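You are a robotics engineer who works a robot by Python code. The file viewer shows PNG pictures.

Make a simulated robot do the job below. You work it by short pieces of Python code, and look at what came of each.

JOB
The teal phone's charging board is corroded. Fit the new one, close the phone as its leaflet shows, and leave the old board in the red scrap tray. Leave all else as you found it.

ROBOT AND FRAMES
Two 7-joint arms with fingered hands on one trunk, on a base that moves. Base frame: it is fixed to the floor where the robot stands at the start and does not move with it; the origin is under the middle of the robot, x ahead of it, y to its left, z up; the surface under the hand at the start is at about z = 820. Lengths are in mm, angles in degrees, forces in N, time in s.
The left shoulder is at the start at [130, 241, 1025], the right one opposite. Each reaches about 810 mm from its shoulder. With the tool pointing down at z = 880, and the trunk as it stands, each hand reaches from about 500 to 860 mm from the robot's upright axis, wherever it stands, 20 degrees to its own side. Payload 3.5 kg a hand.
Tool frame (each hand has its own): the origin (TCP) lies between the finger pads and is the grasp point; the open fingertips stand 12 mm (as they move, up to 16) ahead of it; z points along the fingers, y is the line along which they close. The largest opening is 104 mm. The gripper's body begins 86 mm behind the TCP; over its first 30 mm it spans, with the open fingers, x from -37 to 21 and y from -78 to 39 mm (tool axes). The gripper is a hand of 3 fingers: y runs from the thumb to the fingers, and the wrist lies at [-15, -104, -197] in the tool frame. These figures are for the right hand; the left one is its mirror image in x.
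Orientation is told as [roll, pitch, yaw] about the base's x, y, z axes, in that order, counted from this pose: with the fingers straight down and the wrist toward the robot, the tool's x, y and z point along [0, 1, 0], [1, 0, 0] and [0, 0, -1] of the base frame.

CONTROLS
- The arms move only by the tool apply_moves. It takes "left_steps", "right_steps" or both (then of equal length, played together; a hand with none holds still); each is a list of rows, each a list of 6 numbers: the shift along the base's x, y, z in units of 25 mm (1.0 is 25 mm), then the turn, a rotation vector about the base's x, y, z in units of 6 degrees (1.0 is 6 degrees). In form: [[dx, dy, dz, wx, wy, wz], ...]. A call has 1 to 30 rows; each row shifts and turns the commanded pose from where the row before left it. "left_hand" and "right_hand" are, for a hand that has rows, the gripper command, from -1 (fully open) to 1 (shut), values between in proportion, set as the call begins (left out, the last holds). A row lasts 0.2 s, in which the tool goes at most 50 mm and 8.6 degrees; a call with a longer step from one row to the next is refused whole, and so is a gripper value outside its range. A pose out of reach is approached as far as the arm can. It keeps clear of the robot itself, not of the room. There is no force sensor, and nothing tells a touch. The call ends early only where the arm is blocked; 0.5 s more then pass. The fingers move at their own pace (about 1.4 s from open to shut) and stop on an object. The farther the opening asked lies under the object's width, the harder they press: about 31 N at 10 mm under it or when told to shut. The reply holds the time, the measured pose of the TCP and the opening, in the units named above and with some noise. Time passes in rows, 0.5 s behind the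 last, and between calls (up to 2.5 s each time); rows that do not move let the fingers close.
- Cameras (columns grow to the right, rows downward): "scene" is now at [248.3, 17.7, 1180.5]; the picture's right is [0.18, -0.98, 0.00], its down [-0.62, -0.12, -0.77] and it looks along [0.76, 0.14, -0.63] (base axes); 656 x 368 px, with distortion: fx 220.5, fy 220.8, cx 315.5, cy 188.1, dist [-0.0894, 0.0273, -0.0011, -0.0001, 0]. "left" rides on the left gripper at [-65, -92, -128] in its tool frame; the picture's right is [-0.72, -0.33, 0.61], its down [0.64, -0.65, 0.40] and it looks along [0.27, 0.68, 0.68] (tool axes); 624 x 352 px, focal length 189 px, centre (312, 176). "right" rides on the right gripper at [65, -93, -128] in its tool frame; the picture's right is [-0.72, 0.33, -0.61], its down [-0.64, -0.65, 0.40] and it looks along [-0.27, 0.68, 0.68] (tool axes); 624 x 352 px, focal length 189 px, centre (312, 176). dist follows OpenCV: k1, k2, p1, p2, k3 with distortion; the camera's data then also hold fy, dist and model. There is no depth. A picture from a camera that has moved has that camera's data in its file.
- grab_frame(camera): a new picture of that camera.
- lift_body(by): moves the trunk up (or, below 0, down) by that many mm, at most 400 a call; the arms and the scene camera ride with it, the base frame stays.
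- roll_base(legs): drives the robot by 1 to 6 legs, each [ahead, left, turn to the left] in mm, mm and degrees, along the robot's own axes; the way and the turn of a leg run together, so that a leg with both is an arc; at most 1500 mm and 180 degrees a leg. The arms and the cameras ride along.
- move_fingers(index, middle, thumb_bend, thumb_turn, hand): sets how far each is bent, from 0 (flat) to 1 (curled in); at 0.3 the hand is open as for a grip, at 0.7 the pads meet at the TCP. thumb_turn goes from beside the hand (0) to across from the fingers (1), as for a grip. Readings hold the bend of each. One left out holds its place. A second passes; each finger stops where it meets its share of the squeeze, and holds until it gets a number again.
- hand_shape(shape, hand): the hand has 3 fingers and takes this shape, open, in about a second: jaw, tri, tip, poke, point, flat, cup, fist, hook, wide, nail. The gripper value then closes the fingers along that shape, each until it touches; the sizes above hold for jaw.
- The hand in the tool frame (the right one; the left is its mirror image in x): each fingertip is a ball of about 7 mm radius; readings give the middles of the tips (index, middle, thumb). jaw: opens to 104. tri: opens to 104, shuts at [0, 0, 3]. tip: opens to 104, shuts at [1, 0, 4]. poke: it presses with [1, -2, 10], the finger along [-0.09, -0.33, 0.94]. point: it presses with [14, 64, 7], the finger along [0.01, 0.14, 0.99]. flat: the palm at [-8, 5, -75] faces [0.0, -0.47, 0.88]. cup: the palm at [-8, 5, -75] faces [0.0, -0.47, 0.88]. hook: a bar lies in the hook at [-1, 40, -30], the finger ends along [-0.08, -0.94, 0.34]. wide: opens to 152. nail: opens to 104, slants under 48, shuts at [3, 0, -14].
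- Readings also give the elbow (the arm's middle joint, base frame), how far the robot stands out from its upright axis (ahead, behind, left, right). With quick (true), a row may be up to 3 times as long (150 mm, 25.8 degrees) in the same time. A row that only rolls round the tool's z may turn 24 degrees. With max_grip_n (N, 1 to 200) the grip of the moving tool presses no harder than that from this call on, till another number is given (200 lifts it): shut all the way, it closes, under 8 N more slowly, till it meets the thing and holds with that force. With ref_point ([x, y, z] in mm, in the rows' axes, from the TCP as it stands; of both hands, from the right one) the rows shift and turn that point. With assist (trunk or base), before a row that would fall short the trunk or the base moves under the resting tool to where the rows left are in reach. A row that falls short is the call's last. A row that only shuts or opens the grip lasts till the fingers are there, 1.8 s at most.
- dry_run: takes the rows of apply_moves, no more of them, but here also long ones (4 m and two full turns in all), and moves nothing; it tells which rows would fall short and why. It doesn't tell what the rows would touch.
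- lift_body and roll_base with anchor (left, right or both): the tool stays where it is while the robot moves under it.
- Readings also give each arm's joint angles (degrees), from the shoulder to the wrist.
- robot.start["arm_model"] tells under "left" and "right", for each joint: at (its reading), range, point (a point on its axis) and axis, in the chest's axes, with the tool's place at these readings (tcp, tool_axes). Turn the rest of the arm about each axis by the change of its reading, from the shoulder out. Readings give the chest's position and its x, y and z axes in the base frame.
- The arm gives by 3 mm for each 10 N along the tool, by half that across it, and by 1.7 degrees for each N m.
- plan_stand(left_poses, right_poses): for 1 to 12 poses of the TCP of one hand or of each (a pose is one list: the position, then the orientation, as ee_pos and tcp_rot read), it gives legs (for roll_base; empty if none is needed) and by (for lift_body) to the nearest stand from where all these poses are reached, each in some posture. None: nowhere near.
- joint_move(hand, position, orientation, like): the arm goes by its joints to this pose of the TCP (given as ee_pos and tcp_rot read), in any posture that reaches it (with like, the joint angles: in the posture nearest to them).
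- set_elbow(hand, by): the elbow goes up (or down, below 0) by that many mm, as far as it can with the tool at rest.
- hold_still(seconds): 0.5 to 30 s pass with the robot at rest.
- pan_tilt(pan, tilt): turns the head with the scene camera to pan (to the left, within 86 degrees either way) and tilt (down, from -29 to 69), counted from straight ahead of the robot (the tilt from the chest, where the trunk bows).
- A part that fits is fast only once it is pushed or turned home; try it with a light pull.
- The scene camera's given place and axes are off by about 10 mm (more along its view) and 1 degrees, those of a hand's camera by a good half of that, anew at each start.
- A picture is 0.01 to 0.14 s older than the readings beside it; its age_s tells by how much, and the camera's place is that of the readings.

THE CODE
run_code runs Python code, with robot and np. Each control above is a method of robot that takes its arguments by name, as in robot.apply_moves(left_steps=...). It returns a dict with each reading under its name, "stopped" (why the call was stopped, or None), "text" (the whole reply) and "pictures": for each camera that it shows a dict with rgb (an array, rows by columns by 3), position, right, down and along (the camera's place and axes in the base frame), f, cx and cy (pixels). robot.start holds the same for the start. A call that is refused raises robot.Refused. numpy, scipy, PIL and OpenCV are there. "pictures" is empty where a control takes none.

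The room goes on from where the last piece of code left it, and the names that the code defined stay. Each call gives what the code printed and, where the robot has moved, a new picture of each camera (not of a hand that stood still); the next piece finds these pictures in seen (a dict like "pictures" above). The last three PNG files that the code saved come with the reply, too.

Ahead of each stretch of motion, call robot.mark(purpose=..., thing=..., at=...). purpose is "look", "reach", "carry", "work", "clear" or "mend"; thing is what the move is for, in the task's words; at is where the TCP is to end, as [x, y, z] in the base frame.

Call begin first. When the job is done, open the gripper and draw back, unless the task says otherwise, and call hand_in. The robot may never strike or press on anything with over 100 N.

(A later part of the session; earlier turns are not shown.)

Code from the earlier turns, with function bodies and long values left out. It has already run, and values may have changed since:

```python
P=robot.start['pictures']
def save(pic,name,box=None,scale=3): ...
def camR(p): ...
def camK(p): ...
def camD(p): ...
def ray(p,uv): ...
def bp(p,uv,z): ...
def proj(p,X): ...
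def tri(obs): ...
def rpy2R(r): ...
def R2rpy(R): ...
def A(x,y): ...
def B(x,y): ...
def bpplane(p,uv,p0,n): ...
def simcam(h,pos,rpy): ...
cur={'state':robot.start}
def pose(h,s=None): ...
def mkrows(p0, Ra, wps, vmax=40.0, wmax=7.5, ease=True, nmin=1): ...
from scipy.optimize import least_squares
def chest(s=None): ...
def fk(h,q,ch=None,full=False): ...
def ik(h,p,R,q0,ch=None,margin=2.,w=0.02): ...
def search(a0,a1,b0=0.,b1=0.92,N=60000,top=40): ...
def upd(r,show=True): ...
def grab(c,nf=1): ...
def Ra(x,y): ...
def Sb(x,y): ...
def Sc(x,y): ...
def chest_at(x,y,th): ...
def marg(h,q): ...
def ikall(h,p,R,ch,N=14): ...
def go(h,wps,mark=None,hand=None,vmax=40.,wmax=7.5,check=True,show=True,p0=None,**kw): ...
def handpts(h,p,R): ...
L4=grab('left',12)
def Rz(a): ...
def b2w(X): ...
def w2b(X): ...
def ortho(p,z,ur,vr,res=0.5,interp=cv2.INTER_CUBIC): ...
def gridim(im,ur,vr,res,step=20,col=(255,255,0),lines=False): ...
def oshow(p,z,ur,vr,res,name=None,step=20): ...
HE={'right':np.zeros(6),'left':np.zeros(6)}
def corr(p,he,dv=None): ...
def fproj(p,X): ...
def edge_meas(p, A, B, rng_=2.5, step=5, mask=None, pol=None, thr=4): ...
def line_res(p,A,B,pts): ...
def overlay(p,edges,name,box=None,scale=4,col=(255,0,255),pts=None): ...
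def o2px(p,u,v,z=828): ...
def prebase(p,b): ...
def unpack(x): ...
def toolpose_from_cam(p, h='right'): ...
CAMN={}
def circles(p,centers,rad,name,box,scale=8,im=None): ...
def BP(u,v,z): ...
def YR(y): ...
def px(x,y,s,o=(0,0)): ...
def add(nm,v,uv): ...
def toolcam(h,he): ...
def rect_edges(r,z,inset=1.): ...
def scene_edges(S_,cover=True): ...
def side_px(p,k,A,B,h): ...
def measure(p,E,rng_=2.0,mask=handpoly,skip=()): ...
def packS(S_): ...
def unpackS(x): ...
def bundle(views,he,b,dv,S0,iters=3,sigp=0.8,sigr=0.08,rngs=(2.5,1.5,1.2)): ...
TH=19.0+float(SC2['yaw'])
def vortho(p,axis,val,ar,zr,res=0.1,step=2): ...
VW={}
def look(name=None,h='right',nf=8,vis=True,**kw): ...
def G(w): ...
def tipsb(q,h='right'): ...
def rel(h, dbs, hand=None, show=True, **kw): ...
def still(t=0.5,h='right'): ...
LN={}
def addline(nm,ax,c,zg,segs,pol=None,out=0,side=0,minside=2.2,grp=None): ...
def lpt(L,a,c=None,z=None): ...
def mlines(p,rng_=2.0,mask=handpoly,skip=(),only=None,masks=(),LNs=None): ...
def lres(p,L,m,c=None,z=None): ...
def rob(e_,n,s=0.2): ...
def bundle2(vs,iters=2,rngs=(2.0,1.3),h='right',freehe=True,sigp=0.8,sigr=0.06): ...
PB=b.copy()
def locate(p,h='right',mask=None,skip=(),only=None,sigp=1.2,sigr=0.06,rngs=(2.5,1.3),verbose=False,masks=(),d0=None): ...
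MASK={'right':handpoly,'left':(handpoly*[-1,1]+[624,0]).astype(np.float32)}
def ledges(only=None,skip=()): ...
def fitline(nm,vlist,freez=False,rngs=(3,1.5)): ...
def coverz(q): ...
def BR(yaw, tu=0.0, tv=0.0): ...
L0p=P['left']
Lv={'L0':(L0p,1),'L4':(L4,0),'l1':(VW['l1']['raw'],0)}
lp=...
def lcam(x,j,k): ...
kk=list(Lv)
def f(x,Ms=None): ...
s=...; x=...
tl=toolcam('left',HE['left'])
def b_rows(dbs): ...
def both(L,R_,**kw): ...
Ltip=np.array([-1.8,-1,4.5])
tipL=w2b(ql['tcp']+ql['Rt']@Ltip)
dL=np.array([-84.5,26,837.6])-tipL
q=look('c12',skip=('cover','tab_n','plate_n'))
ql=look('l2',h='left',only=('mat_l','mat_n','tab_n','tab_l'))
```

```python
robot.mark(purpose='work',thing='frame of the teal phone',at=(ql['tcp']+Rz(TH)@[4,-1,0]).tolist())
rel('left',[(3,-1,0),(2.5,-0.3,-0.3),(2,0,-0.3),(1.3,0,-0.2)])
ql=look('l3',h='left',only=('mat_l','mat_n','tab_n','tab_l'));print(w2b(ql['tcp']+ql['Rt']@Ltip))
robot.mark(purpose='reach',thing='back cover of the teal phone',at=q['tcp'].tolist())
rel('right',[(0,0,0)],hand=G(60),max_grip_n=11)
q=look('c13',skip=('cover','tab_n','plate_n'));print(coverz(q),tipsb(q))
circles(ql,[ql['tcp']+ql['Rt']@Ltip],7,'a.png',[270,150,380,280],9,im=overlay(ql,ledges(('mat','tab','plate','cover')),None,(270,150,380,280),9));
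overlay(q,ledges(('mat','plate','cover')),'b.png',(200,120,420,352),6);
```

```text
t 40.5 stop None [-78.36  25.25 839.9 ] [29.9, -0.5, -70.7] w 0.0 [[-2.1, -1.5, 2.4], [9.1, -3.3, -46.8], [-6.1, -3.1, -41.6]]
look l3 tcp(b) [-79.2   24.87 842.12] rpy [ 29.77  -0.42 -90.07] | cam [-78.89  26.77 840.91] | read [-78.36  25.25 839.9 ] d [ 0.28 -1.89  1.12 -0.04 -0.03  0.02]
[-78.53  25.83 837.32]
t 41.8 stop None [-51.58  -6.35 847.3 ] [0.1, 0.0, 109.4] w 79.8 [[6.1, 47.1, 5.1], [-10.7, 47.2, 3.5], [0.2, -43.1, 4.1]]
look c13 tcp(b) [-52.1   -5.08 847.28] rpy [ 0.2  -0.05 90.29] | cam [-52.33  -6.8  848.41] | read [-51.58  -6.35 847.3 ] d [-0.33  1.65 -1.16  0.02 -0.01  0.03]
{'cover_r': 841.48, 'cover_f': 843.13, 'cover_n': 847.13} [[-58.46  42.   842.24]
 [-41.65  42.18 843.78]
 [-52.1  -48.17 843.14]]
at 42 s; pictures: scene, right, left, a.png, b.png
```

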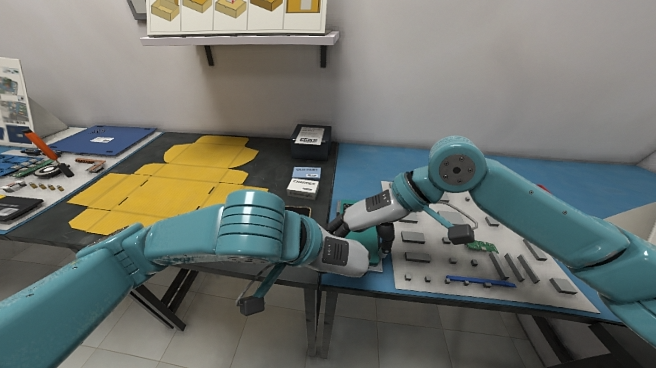

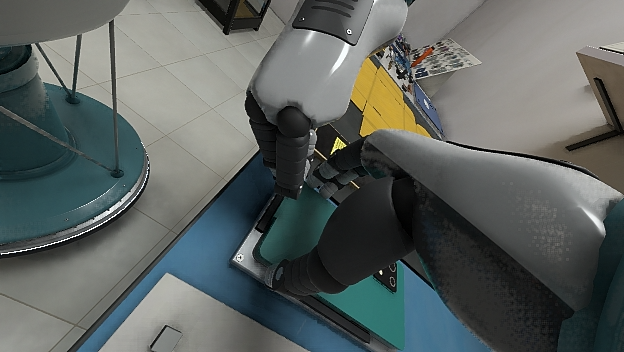

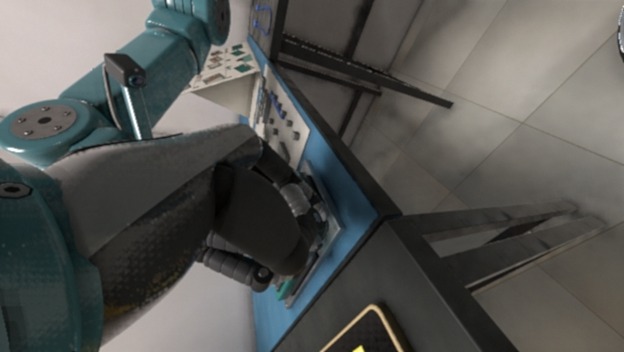

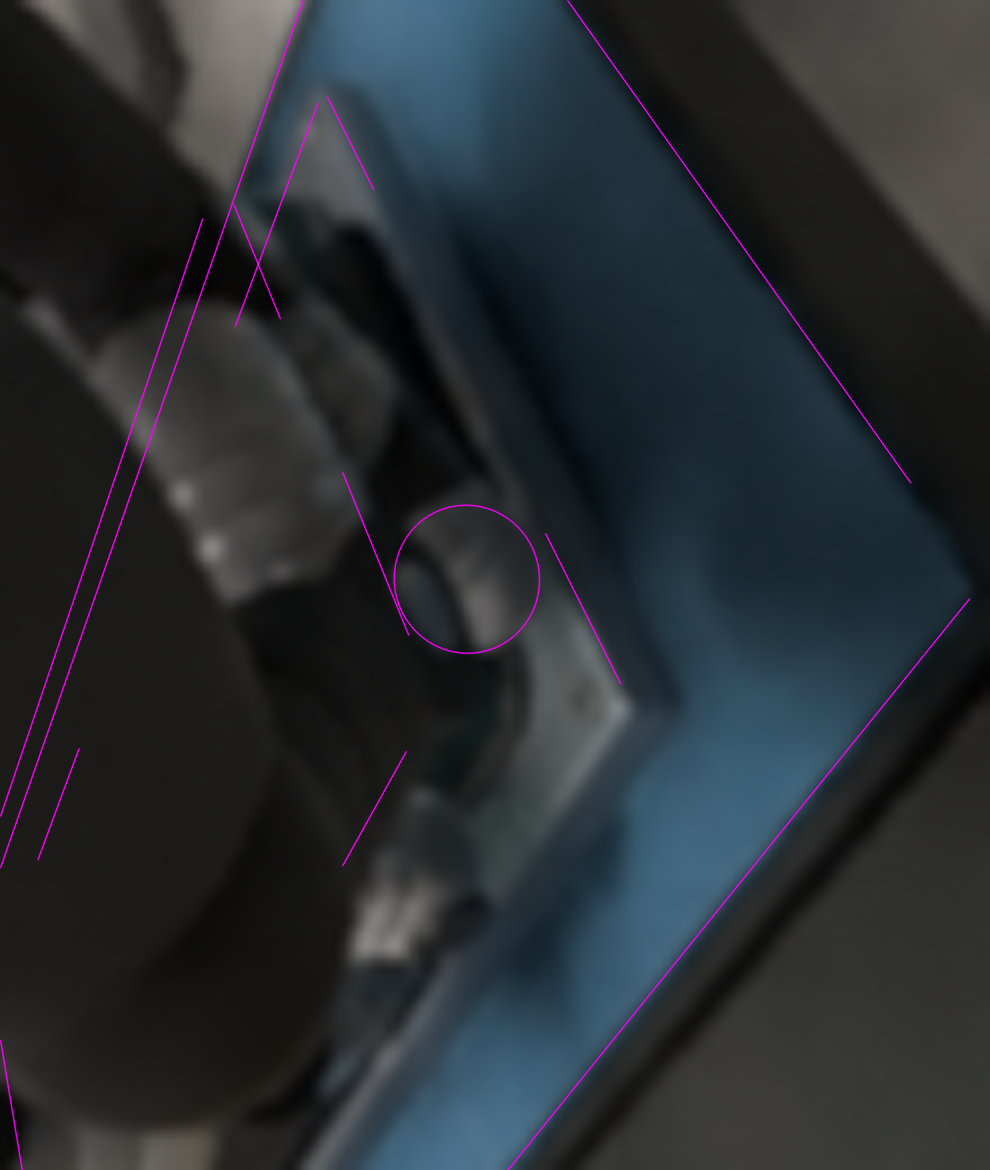

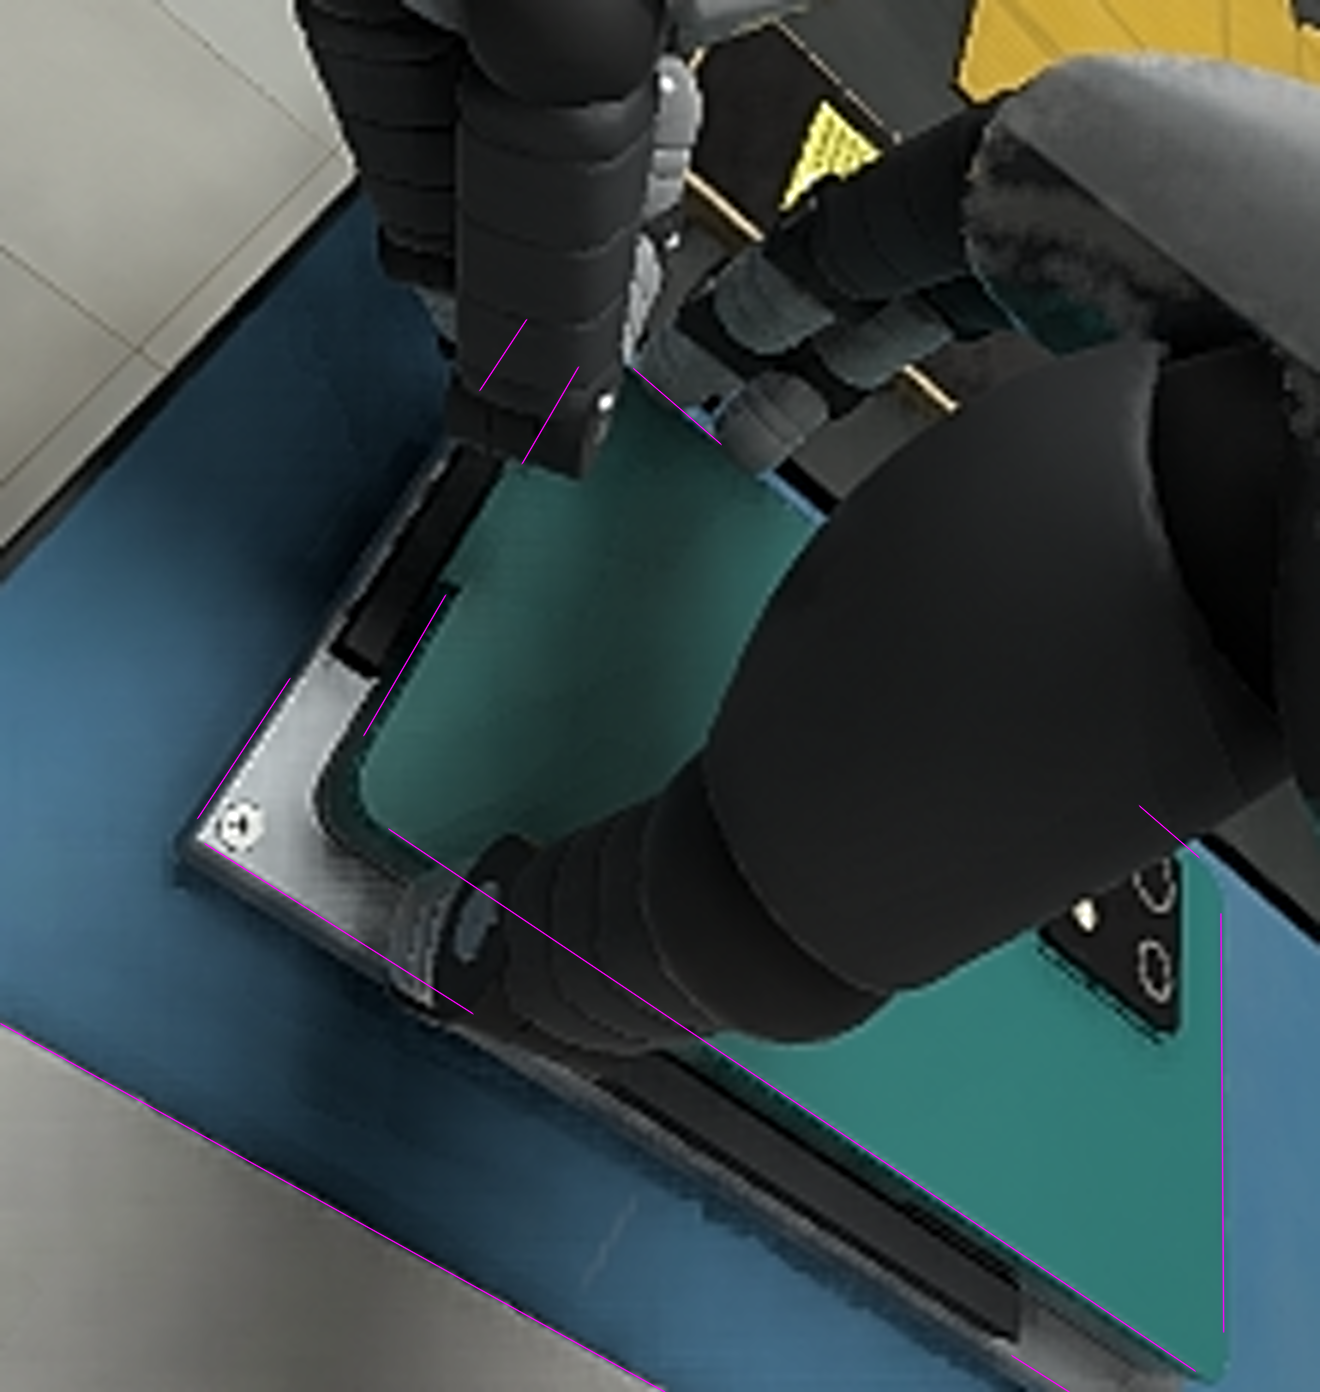

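```python
robot.mark(purpose='mend',thing='back cover of the teal phone',at=BP(-52,-5,844.6).tolist())
rel('right',[(0,0,0),(0,0,-1.3)],hand=G(90))
q=look('c14',skip=('cover','tab_n'),nf=4)
if q['tcp'][2]>845.2:
    rel('right',[(0,0,844.6-q['tcp'][2])]);q=look('c14',skip=('cover','tab_n'),nf=4)
rel('right',[(0,0,0)],hand=G(60),max_grip_n=11)
q=look('c15',skip=('cover','tab_n'));print(coverz(q),tipsb(q))
```

```text
t 43.5 stop None [-51.36  -6.95 843.9 ] [0.2, 0.0, 109.5] w 91.7 [[6.1, 51.2, 3.4], [-10.9, 52.7, 3.9], [-0.2, -52.6, 3.3]]
look c14 tcp(b) [-51.53  -5.28 844.02] rpy [ 0.08 -0.03 90.3 ] | cam [-51.69  -5.76 844.05] | read [-51.36  -6.95 843.9 ] d [ 0.02  0.49 -0.04  0.01  0.    0.01]
t 44.5 stop None [-51.62  -4.64 843.1 ] [0.1, 0.0, 109.5] w 80.8 [[6.2, 46.2, 3.8], [-10.5, 45.6, 4.3], [0.2, -44.5, 4.9]]
look c15 tcp(b) [-52.8   -4.25 844.44] rpy [ 0.08 -0.21 90.29] | cam [-52.31  -4.88 844.81] | read [-51.62  -4.64 843.1 ] d [-0.6   0.37 -0.41  0.02 -0.    0.05]
{'cover_r': 840.95, 'cover_f': 842.34, 'cover_n': 843.61} [[-59.24  41.93 840.81]
 [-42.54  41.42 840.28]
 [-52.78 -48.73 839.38]]
at 45 s; pictures: scene
```

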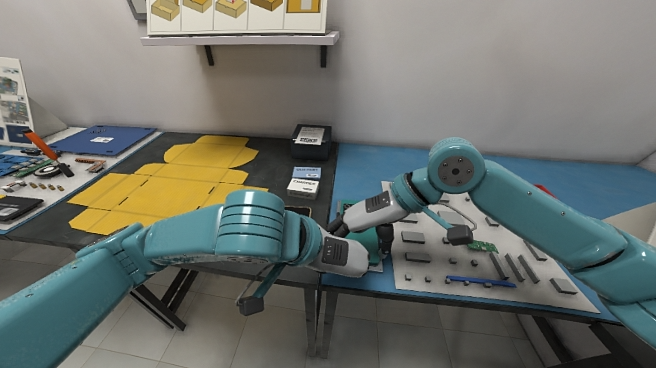

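```python
robot.mark(purpose='work',thing='back cover of the teal phone',at=BP(-52,-5,849).tolist())
both([(0.3,0,-0.4)]*4,[(0,0,1.0)]*4)
q=look('c16',skip=('cover','tab_n'));print(coverz(q),tipsb(q))
ql=look('l4',h='left',only=('mat_l','mat_n','tab_n','tab_l'));print(w2b(ql['tcp']+ql['Rt']@Ltip))
overlay(q,ledges(('mat','plate','cover')),'b.png',(200,120,420,352),6);
```

```text
t 45.8 stop None L [-78.69  26.42 838.7 ] R [-51.81  -5.21 850.6 ] w 75.1 [[5.0, 39.6, 4.0], [-10.2, 41.5, 3.0], [0.3, -40.3, 4.5]]
look c16 tcp(b) [-53.36  -5.01 851.11] rpy [-0.02 -0.33 90.21] | cam [-52.78  -5.19 851.67] | read [-51.81  -5.21 850.6 ] d [-0.57 -0.02 -0.55 -0.    0.02  0.  ]
{'cover_r': 841.26, 'cover_f': 842.51, 'cover_n': 843.36} [[-58.5   34.6  847.33]
 [-43.31  36.55 848.35]
 [-53.52 -45.28 846.38]]
look l4 tcp(b) [-79.52  25.48 842.42] rpy [ 30.1    0.11 -90.27] | cam [-79.01  26.08 841.44] | read [-78.69  26.42 838.7 ] d [-0.34 -0.75  0.89 -0.05 -0.02  0.04]
[-78.82  26.49 837.62]
at 46 s; pictures: scene, right, b.png
```

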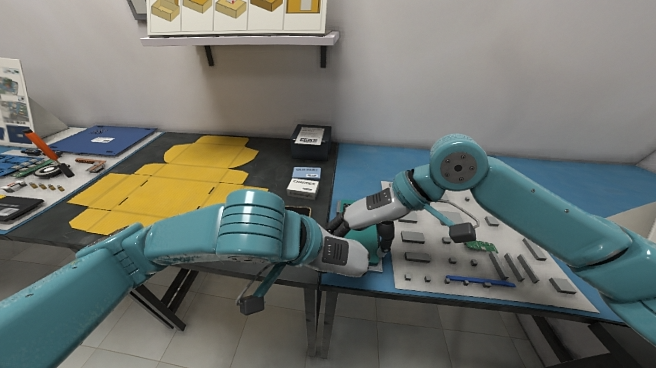

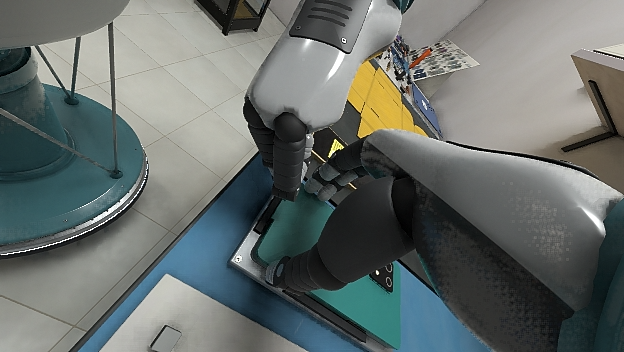

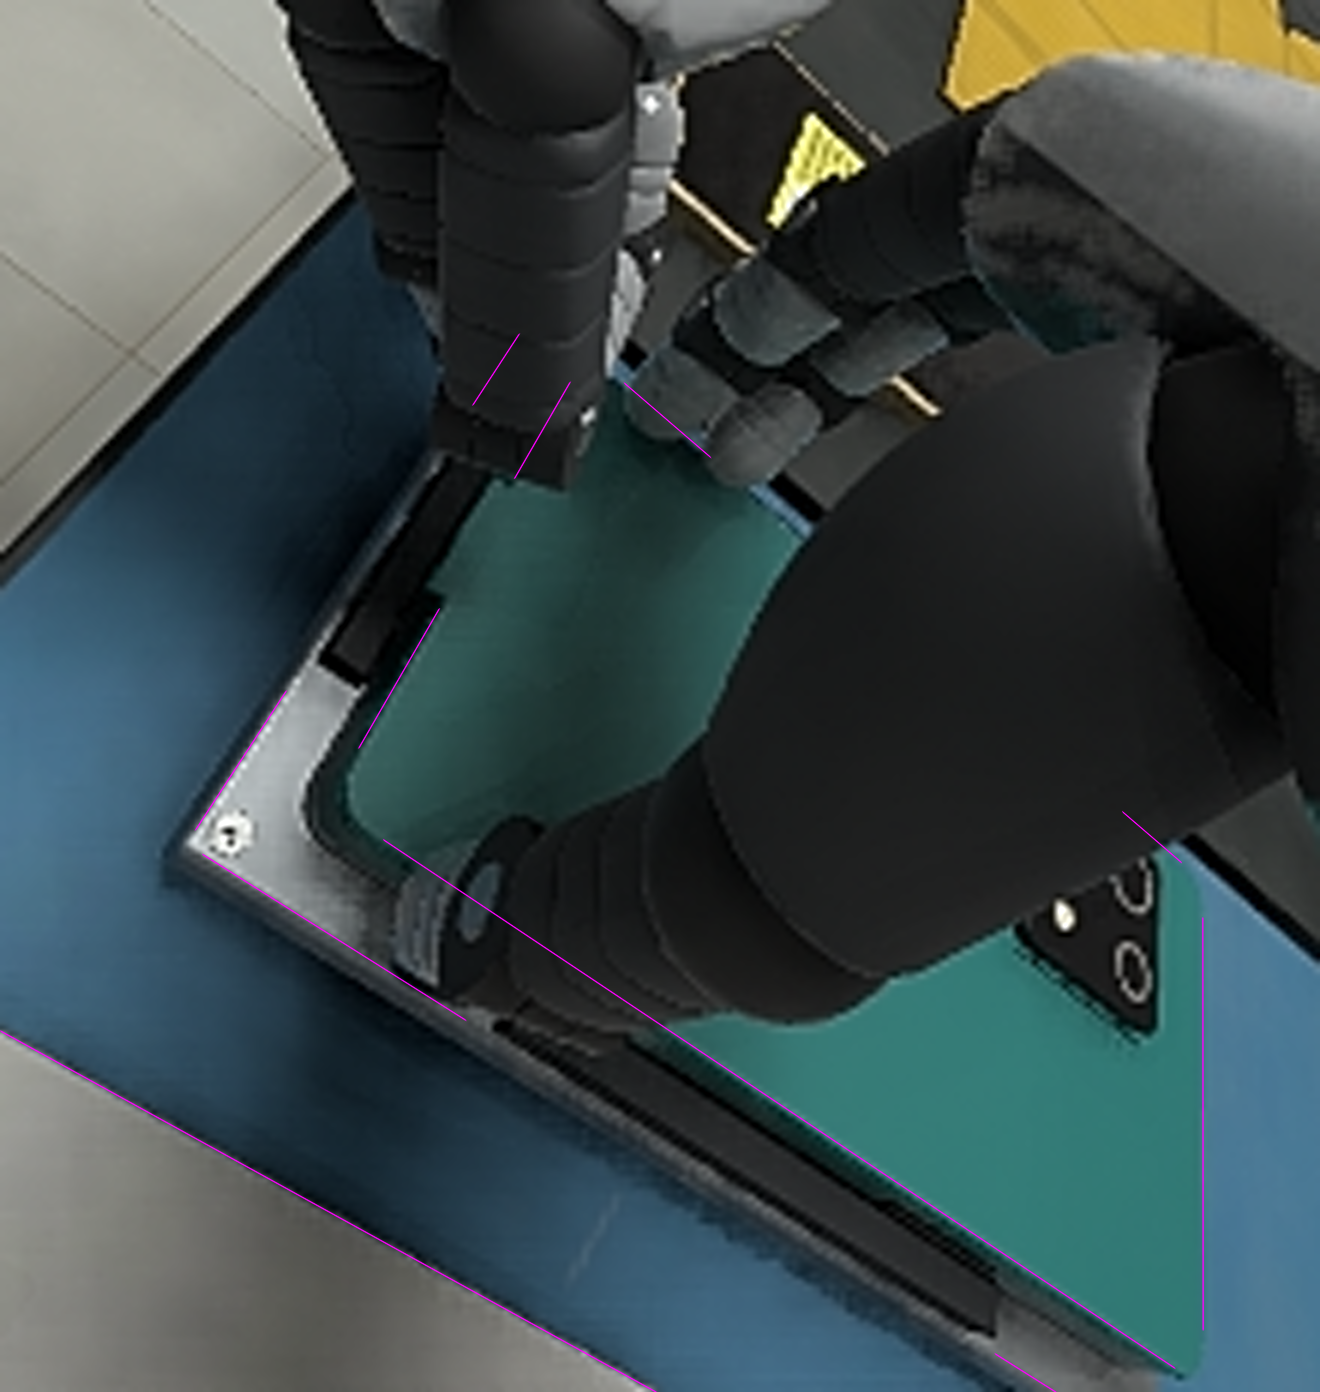

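```python
ql=look('l4',h='left',only=('mat_l','mat_n','tab_n','tab_l'),nf=3)
# left commanded pose is about 4.5 mm beyond the contact in u and 2 mm below
pc=ql['tcp']+Rz(TH)@np.array([5.5,0,-2.3]);best=None
for yaw,tu,tv in [(-90,45,0),(-100,45,0),(-105,45,5),(-100,40,0),(-90,38,0),(-90,33,0)]:
    RL=BR(yaw,tu,tv);tcp=BP(-88.5,-3.5,842.2)-RL@Ltip
    rows=mkrows(pc,ql['Rt'],[(pc+Rz(TH)@[-13,0,5],ql['Rt'])],vmax=7,ease=False)+mkrows(pc+Rz(TH)@[-13,0,5],ql['Rt'],[(tcp,RL)],vmax=12,wmax=5)
    d=robot.dry_run(left_steps=rows);fd=Rz(-TH)@RL@np.array([0.09,-0.33,0.94])
    q_,er=ik('left',tcp,RL,cur['state']['left_joint angles']);jp=fk('left',q_,full=True)[2]
    print(yaw,tu,tv,np.degrees(np.arctan2(fd[0],-fd[2])).round(),q_.round(),w2b(jp[3]).round(),w2b(tcp+RL@CAMN['left']['p']).round(),d['text'][:110])
```

```text
look l4 tcp(b) [-79.51  25.49 842.43] rpy [ 30.1    0.11 -90.27] | cam [-79.01  26.08 841.44] | read [-78.69  26.42 838.7 ] d [-0.34 -0.75  0.9  -0.05 -0.02  0.04]
-90 45 0 50.0 [ 74.  20. -70. 138.  25. -86.  -6.] [-157.  346.  879.] [-227.   88.  891.] every row is in reach
left fingertips at the last pose, as now bent (base frame): [[566.0, 138.0, 840.0], [539
-100 45 0 54.0 [ 79.  20. -70. 136.  35. -85. -13.] [-146.  346.  899.] [-215.   97.  903.] every row is in reach
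left fingertips at the last pose, as now bent (base frame): [[566.0, 138.0, 840.0], [540
-105 45 5 57.0 [ 84.  17. -72. 132.  42. -89. -17.] [-132.  328.  921.] [-209.   95.  918.] every row is in reach
left fingertips at the last pose, as now bent (base frame): [[566.0, 137.0, 840.0], [541
-100 40 0 49.0 [ 80.  20. -68. 133.  41. -84. -13.] [-144.  346.  904.] [-209.   97.  914.] every row is in reach
left fingertips at the last pose, as now bent (base frame): [[566.0, 138.0, 840.0], [544
-90 38 0 43.0 [ 76.  20. -67. 135.  35. -85.  -5.] [-152.  346.  887.] [-220.   88.  908.] every row is in reach
left fingertips at the last pose, as now bent (base frame): [[566.0, 138.0, 840.0], [544
-90 33 0 38.0 [ 77.  20. -64. 133.  41. -85.  -5.] [-149.  346.  892.] [-214.   88.  919.] every row is in reach
left fingertips at the last pose, as now bent (base frame): [[566.0, 138.0, 840.0], [548
at 46 s; pictures: scene
```

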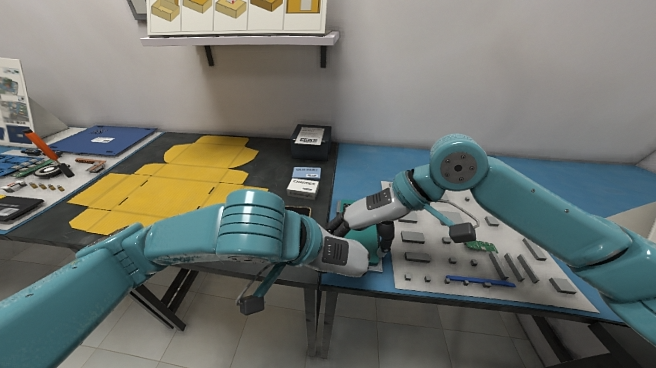

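```python
RL=BR(-105,45,5);tcp=BP(-88.5,-3.5,842.6)-RL@Ltip
rowsL=mkrows(pc,ql['Rt'],[(pc+Rz(TH)@[-14,0,6],ql['Rt'])],vmax=7,ease=False)+mkrows(pc+Rz(TH)@[-14,0,6],ql['Rt'],[(tcp,RL)],vmax=12,wmax=5)
n_=len(rowsL);rowsR=b_rows([(0,0,0)]*3+[(0,0,-6.6/(n_-3))]*(n_-3))
robot.mark(purpose='reach',thing='tab of the back cover',at=tcp.tolist())
r=upd(robot.apply_moves(left_steps=rowsL,right_steps=rowsR,right_hand=G(92)))
q=look('c17',skip=('cover','tab_n','plate_n'));print(coverz(q),tipsb(q))
ql=look('l5',h='left',only=('mat_l','mat_n','tab_n','tab_l'));print(w2b(ql['tcp']+ql['Rt']@Ltip),cur['state']['left_fingertips'])
circles(ql,[ql['tcp']+ql['Rt']@Ltip],7,'a.png',[270,150,380,280],9,im=overlay(ql,ledges(('mat','tab','plate','cover')),None,(270,150,380,280),9));
circles(q,[ql['tcp']+ql['Rt']@Ltip],7,'b.png',[200,120,380,320],6);
```

```text
t 48.1 stopped None
  left [566.3, 136.6, 844.4] [43.3, 15.2, -81.5] w 0.0 poke q [83.7, 17.7, -71.9, 132.7, 41.2, -89.1, -16.9]
  right [602.4, 148.7, 841.9] [0.3, -0.2, 109.6] w 90.5 jaw q [89.8, 29.8, -65.4, 103.7, 92.9, -74.2, -23.5]
look c17 tcp(b) [-51.88  -3.87 842.08] rpy [ 0.19 -0.05 90.26] | cam [-51.63  -4.69 841.64] | read [-51.96  -4.41 841.9 ] d [-0.49  0.65  0.41  0.02  0.01 -0.  ]
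{'cover_r': 841.46, 'cover_f': 843.29, 'cover_n': 846.98} [[-57.43  49.31 838.65]
 [-40.24  49.39 837.89]
 [-51.74 -57.37 839.24]]
look l5 tcp(b) [-90.7   -4.75 846.4 ] rpy [  43.39   15.23 -100.68] | cam [-90.75  -2.55 845.59] | read [-90.03  -3.94 844.4 ] d [ 0.68 -2.13  0.68 -0.07 -0.03  0.06]
[-88.55  -2.97 842.31] [[-2.1, 0.7, 2.8], [9.1, -3.3, -46.8], [-6.1, -3.1, -41.6]]
at 48 s; pictures: scene, right, left, a.png, b.png
```

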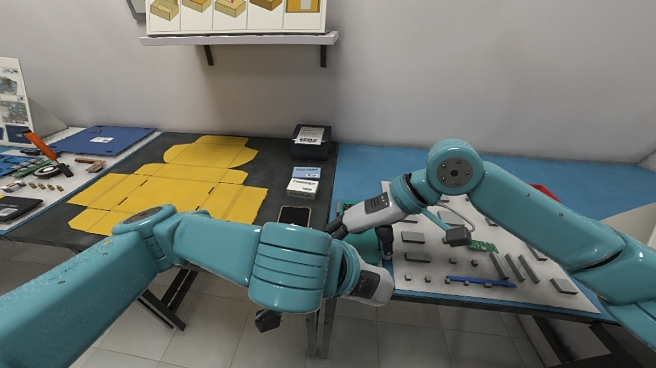

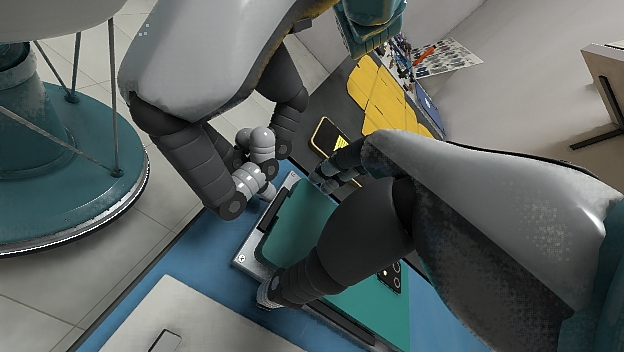

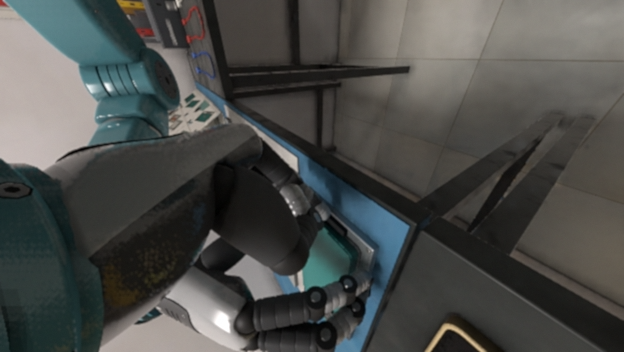

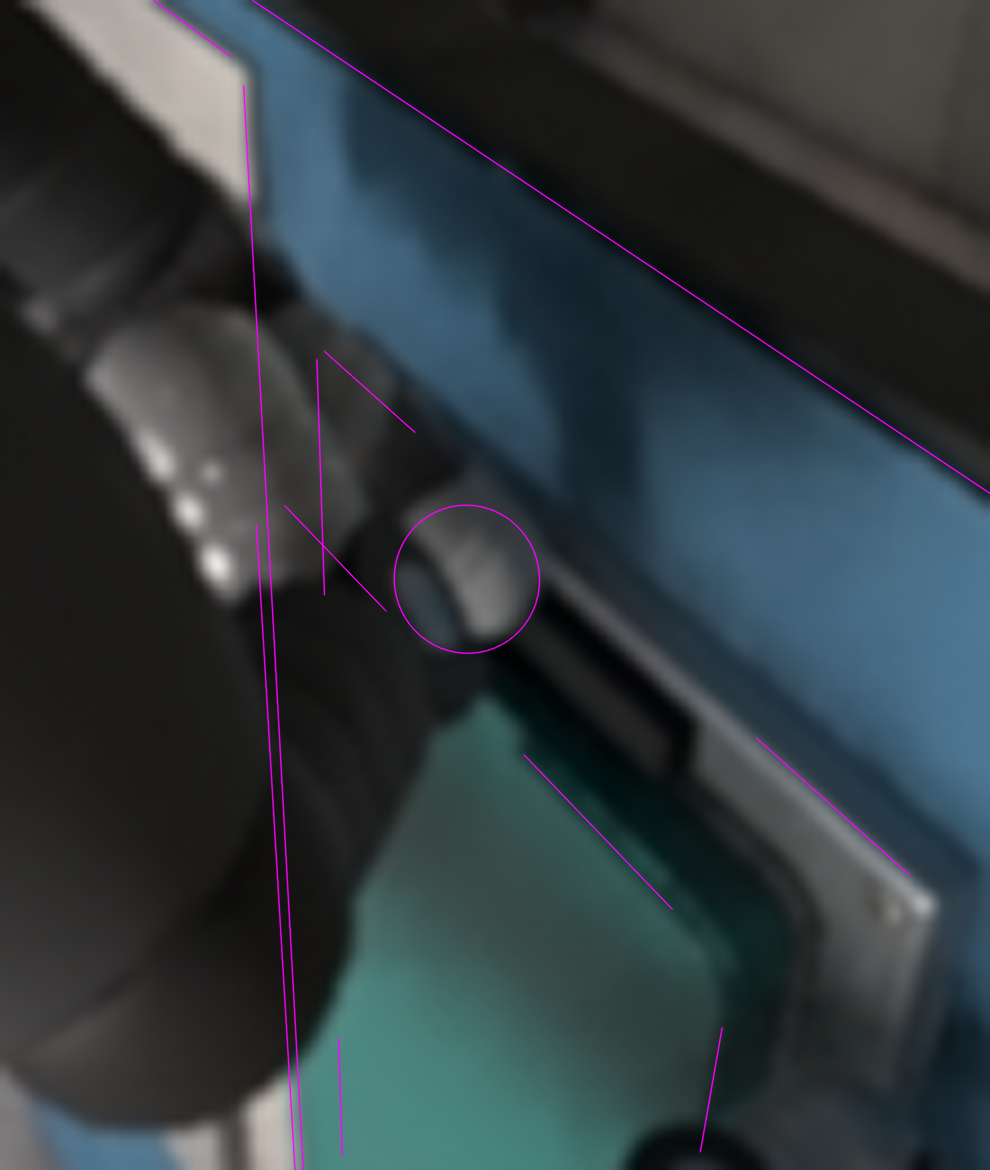

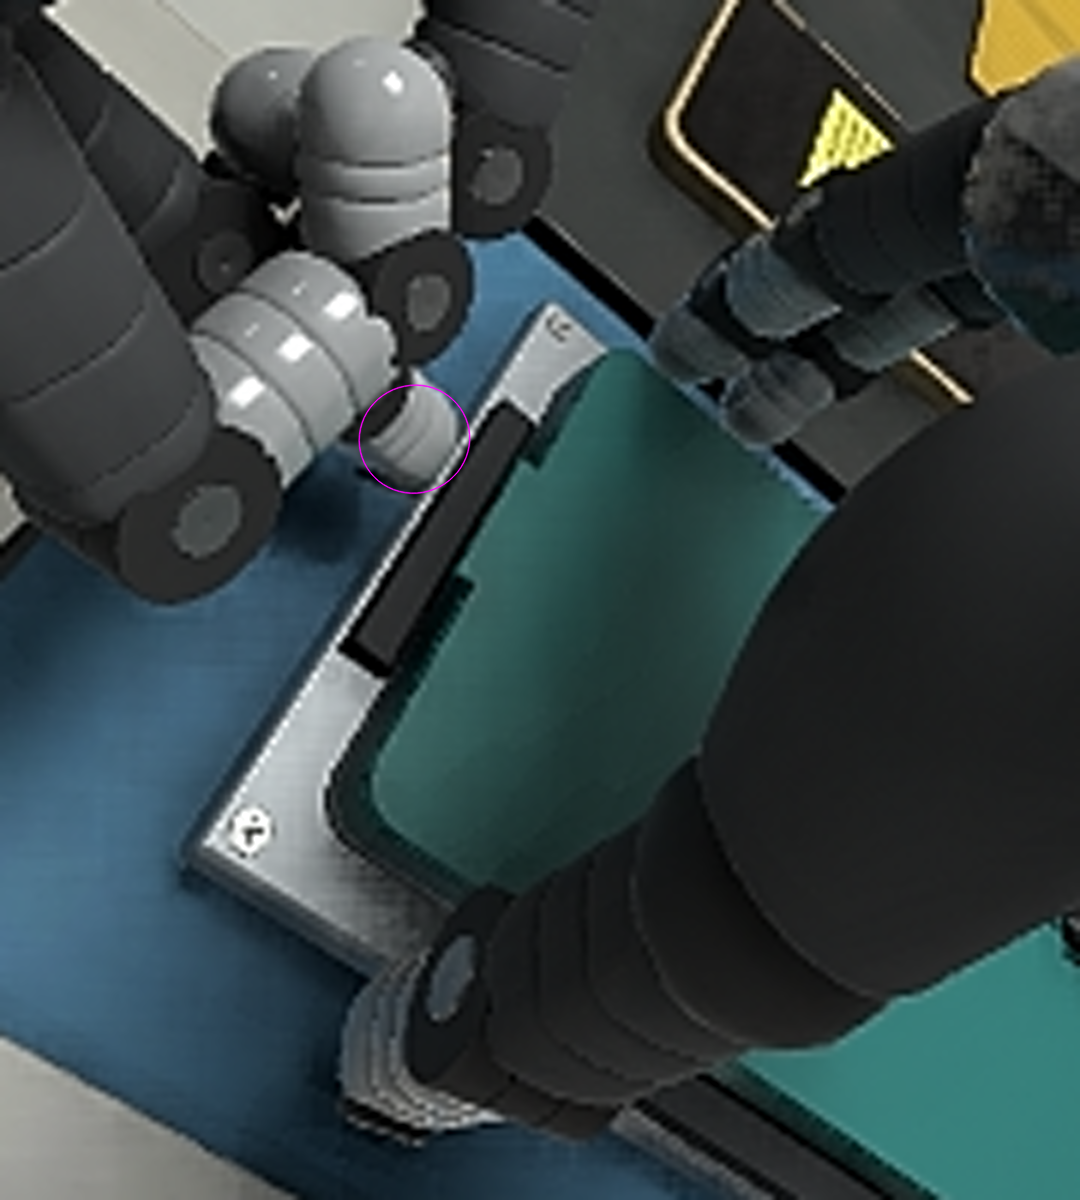

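```python
robot.mark(purpose='reach',thing='frame of the teal phone',at=BP(-52,-4.3,841.4).tolist())
rel('right',[(0,-0.3,-0.8)])
rel('right',[(0,0,0)],hand=G(60),max_grip_n=24)
q=look('c18',skip=('cover','tab_n','plate_n'),nf=4);print(coverz(q),tipsb(q))
robot.mark(purpose='work',thing='frame of the teal phone',at=BP(-51,-4.3,850.4).tolist())
rel('right',[(0.8/5,0,9/5,0,3.5/5,0)]*5)
q=look('c19',skip=('cover','tab_n','plate_n'));print(tipsb(q))
circles(q,[ql['tcp']+ql['Rt']@Ltip],7,'b.png',[200,120,420,352],6);
ql2=grab('left',6);save(ql2,'a.png',(270,160,400,330),7)
```

```text
t 48.4 stop None [-51.49  -6.7  840.5 ] [0.3, -0.2, 109.6] w 90.5 [[5.3, 53.2, 3.5], [-11.9, 53.2, 4.2], [0.1, -53.5, 2.8]]
t 49.9 stop None [-51.45  -6.29 840.4 ] [0.3, -0.2, 109.7] w 72.7 [[5.5, 44.8, 4.2], [-11.4, 45.8, 3.8], [-0.2, -43.8, 2.9]]
look c18 tcp(b) [-52.85  -4.29 840.84] rpy [ 0.18 -0.14 90.29] | cam [-53.16  -5.9  841.34] | read [-51.45  -6.29 840.4 ] d [-0.25  1.54 -0.57  0.04 -0.   -0.01]
{'cover_r': 842.01, 'cover_f': 842.29, 'cover_n': 843.29} [[-58.59  40.49 836.77]
 [-41.7   41.57 837.11]
 [-52.43 -48.09 837.84]]
t 51.3 stop None [-49.47  -4.86 849.1 ] [3.8, 0.0, 109.2] w 72.3 [[5.5, 44.8, 4.2], [-11.4, 45.8, 3.8], [0.9, -43.5, 3.5]]
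look c19 tcp(b) [-51.58  -4.48 849.71] rpy [ 3.8   0.03 89.96] | cam [-51.53  -4.95 850.14] | read [-49.47  -4.86 849.1 ] d [-0.18  0.42 -0.44  0.    0.    0.01]
[[-57.32  40.32 845.86]
 [-40.43  41.31 845.14]
 [-52.74 -47.98 846.3 ]]
at 51 s; pictures: scene, right, b.png, a.png
```

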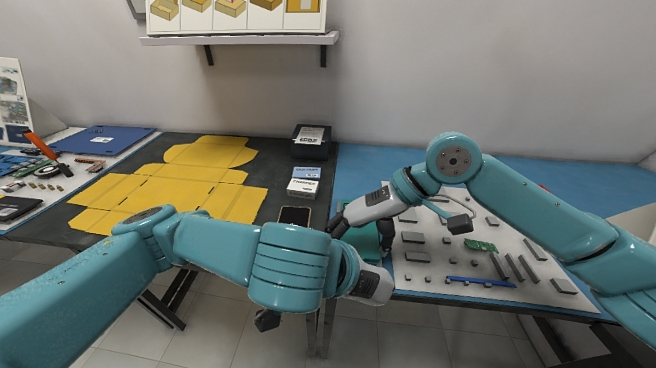

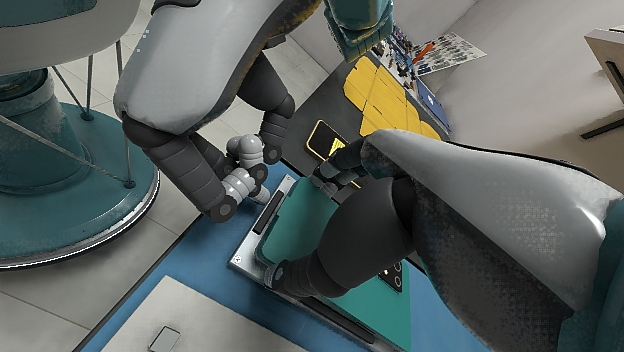

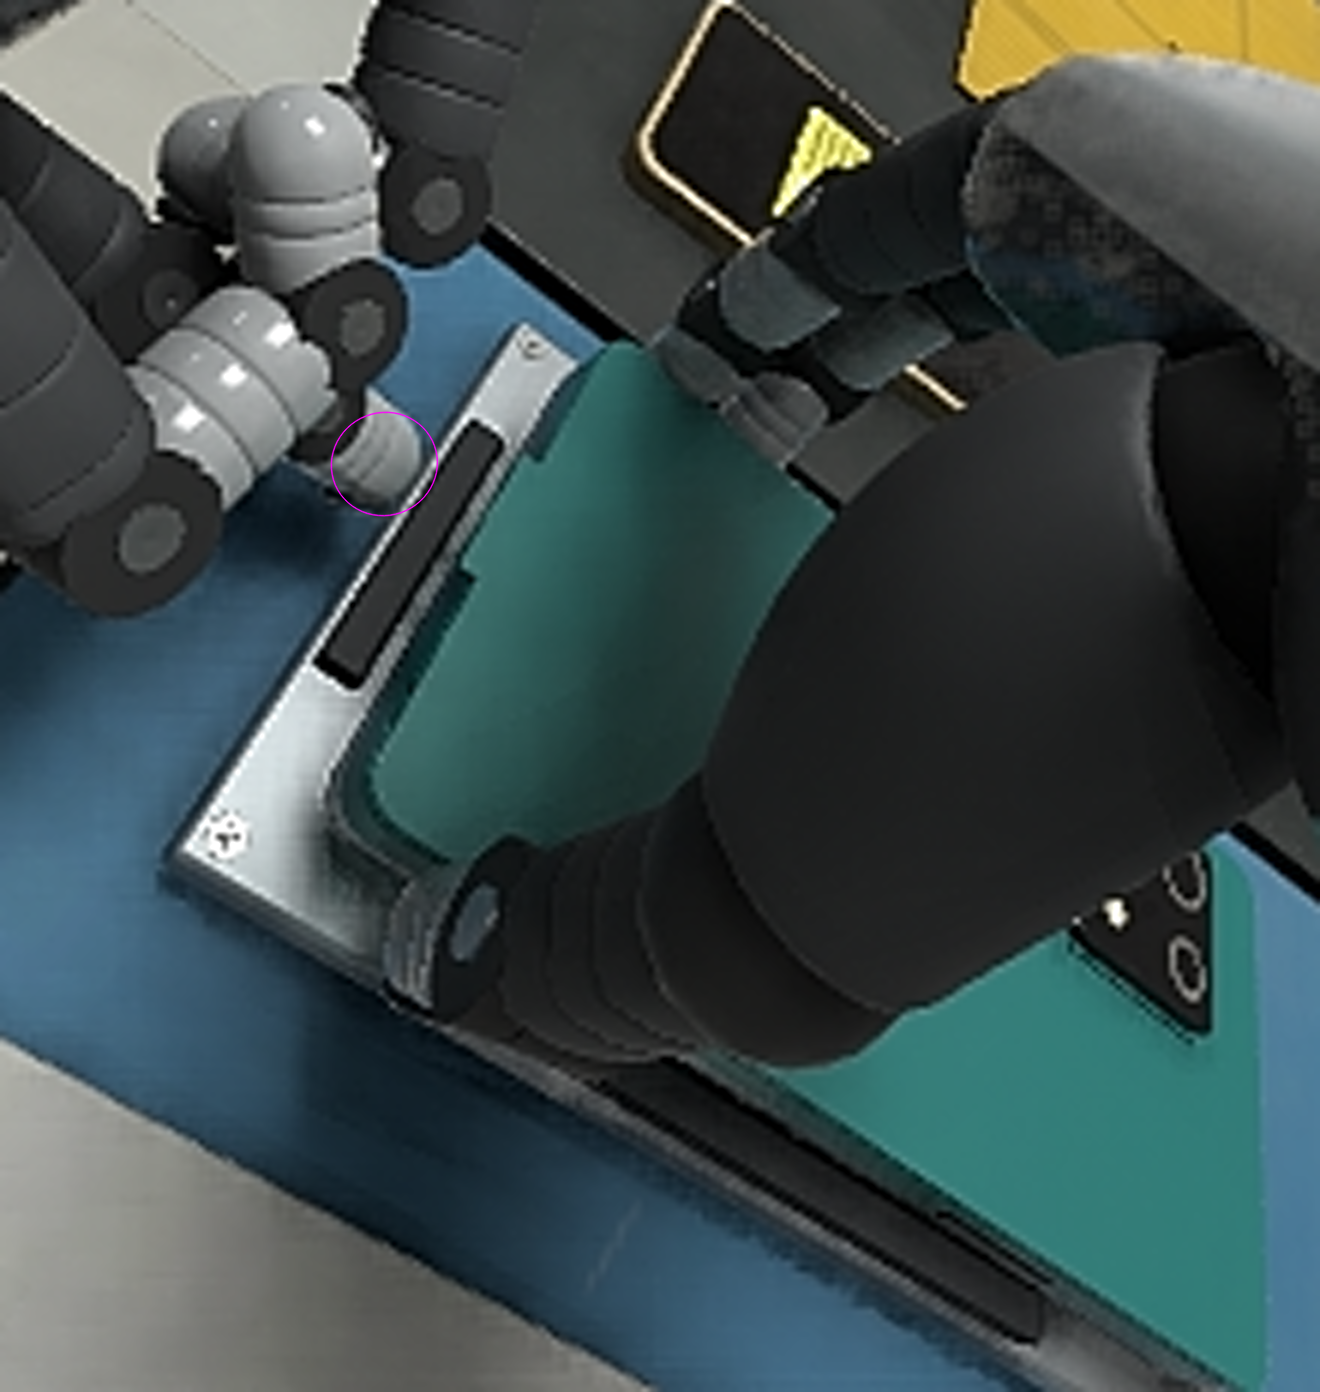

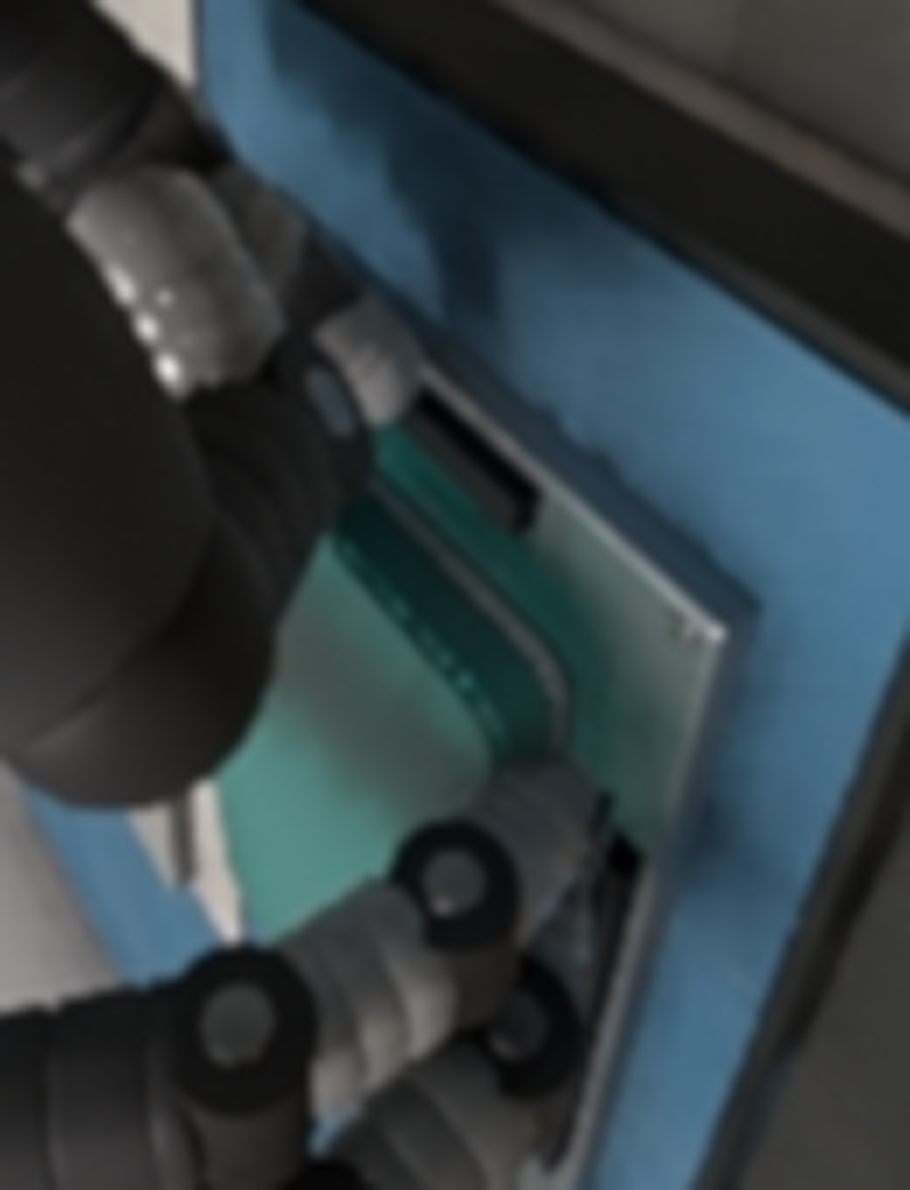

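```python
robot.mark(purpose='reach',thing='tab of the back cover',at=(ql['tcp']+Rz(TH)@[10.5,0,0]).tolist())
rel('left',[(4,-0.5,0),(4,-0.3,0),(2.5,0,0)])
q=look('c20',skip=('cover','tab_n','plate_n'),nf=4)
ql=look('l6',h='left',only=('mat_l','mat_n','tab_n','tab_l'),nf=4);print(w2b(ql['tcp']+ql['Rt']@Ltip))
circles(q,[ql['tcp']+ql['Rt']@Ltip],7,'a.png',[220,140,340,290],8);
robot.mark(purpose='work',thing='tab of the back cover',at=BP(-52,-4.3,844).tolist())
both([(0.25,0,0.25)]*6,[(-0.8/9,0,-1,0,-3.5/9,0)]*6)
q=look('c21',skip=('cover','tab_n','plate_n'));print(tipsb(q))
ql=look('l7',h='left',only=('mat_l','mat_n','tab_n','tab_l'));print(w2b(ql['tcp']+ql['Rt']@Ltip))
circles(q,[ql['tcp']+ql['Rt']@Ltip],7,'b.png',[200,120,420,352],6);save(ql,'c.png',(270,160,400,330),7)
```

```text
t 52.2 stop None [-82.12  -3.73 844.8 ] [43.2, 15.0, -81.6] w 0.0 [[-2.3, -0.1, 3.2], [9.1, -3.3, -46.8], [-6.1, -3.1, -41.6]]
look c20 tcp(b) [-51.94  -4.52 849.79] rpy [ 3.74 -0.04 90.03] | cam [-51.91  -4.98 850.04] | read [-49.79  -4.86 849.  ] d [-0.16  0.44 -0.23 -0.01  0.    0.01]
look l6 tcp(b) [-84.    -6.53 846.86] rpy [  43.21   15.14 -100.94] | cam [-82.63  -4.3  845.91] | read [-82.12  -3.73 844.8 ] d [-0.61 -2.53  0.82 -0.05 -0.03  0.01]
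[-81.86  -4.76 842.77]
t 53.7 stop None L [-80.99  -4.44 844.7 ] R [-52.01  -5.46 844.3 ] w 72.5 [[5.8, 43.6, 4.6], [-11.0, 44.7, 4.0], [0.4, -44.3, 2.9]]
look c21 tcp(b) [-52.5   -3.71 844.47] rpy [ 1.25 -0.13 89.99] | cam [-52.41  -3.34 845.08] | read [-52.01  -5.46 844.3 ] d [ 0.07 -0.35 -0.58 -0.01  0.02 -0.  ]
[[-58.39  39.9  840.1 ]
 [-41.58  41.   840.34]
 [-52.96 -48.   841.48]]
look l7 tcp(b) [-80.46  -5.59 846.11] rpy [  43.27   15.14 -100.72] | cam [-80.58  -3.81 845.54] | read [-80.99  -4.44 844.7 ] d [ 0.66 -1.61  0.46 -0.04 -0.03  0.01]
[-78.32  -3.82 842.02]
at 54 s; pictures: scene, right, left, a.png, b.png, c.png
```

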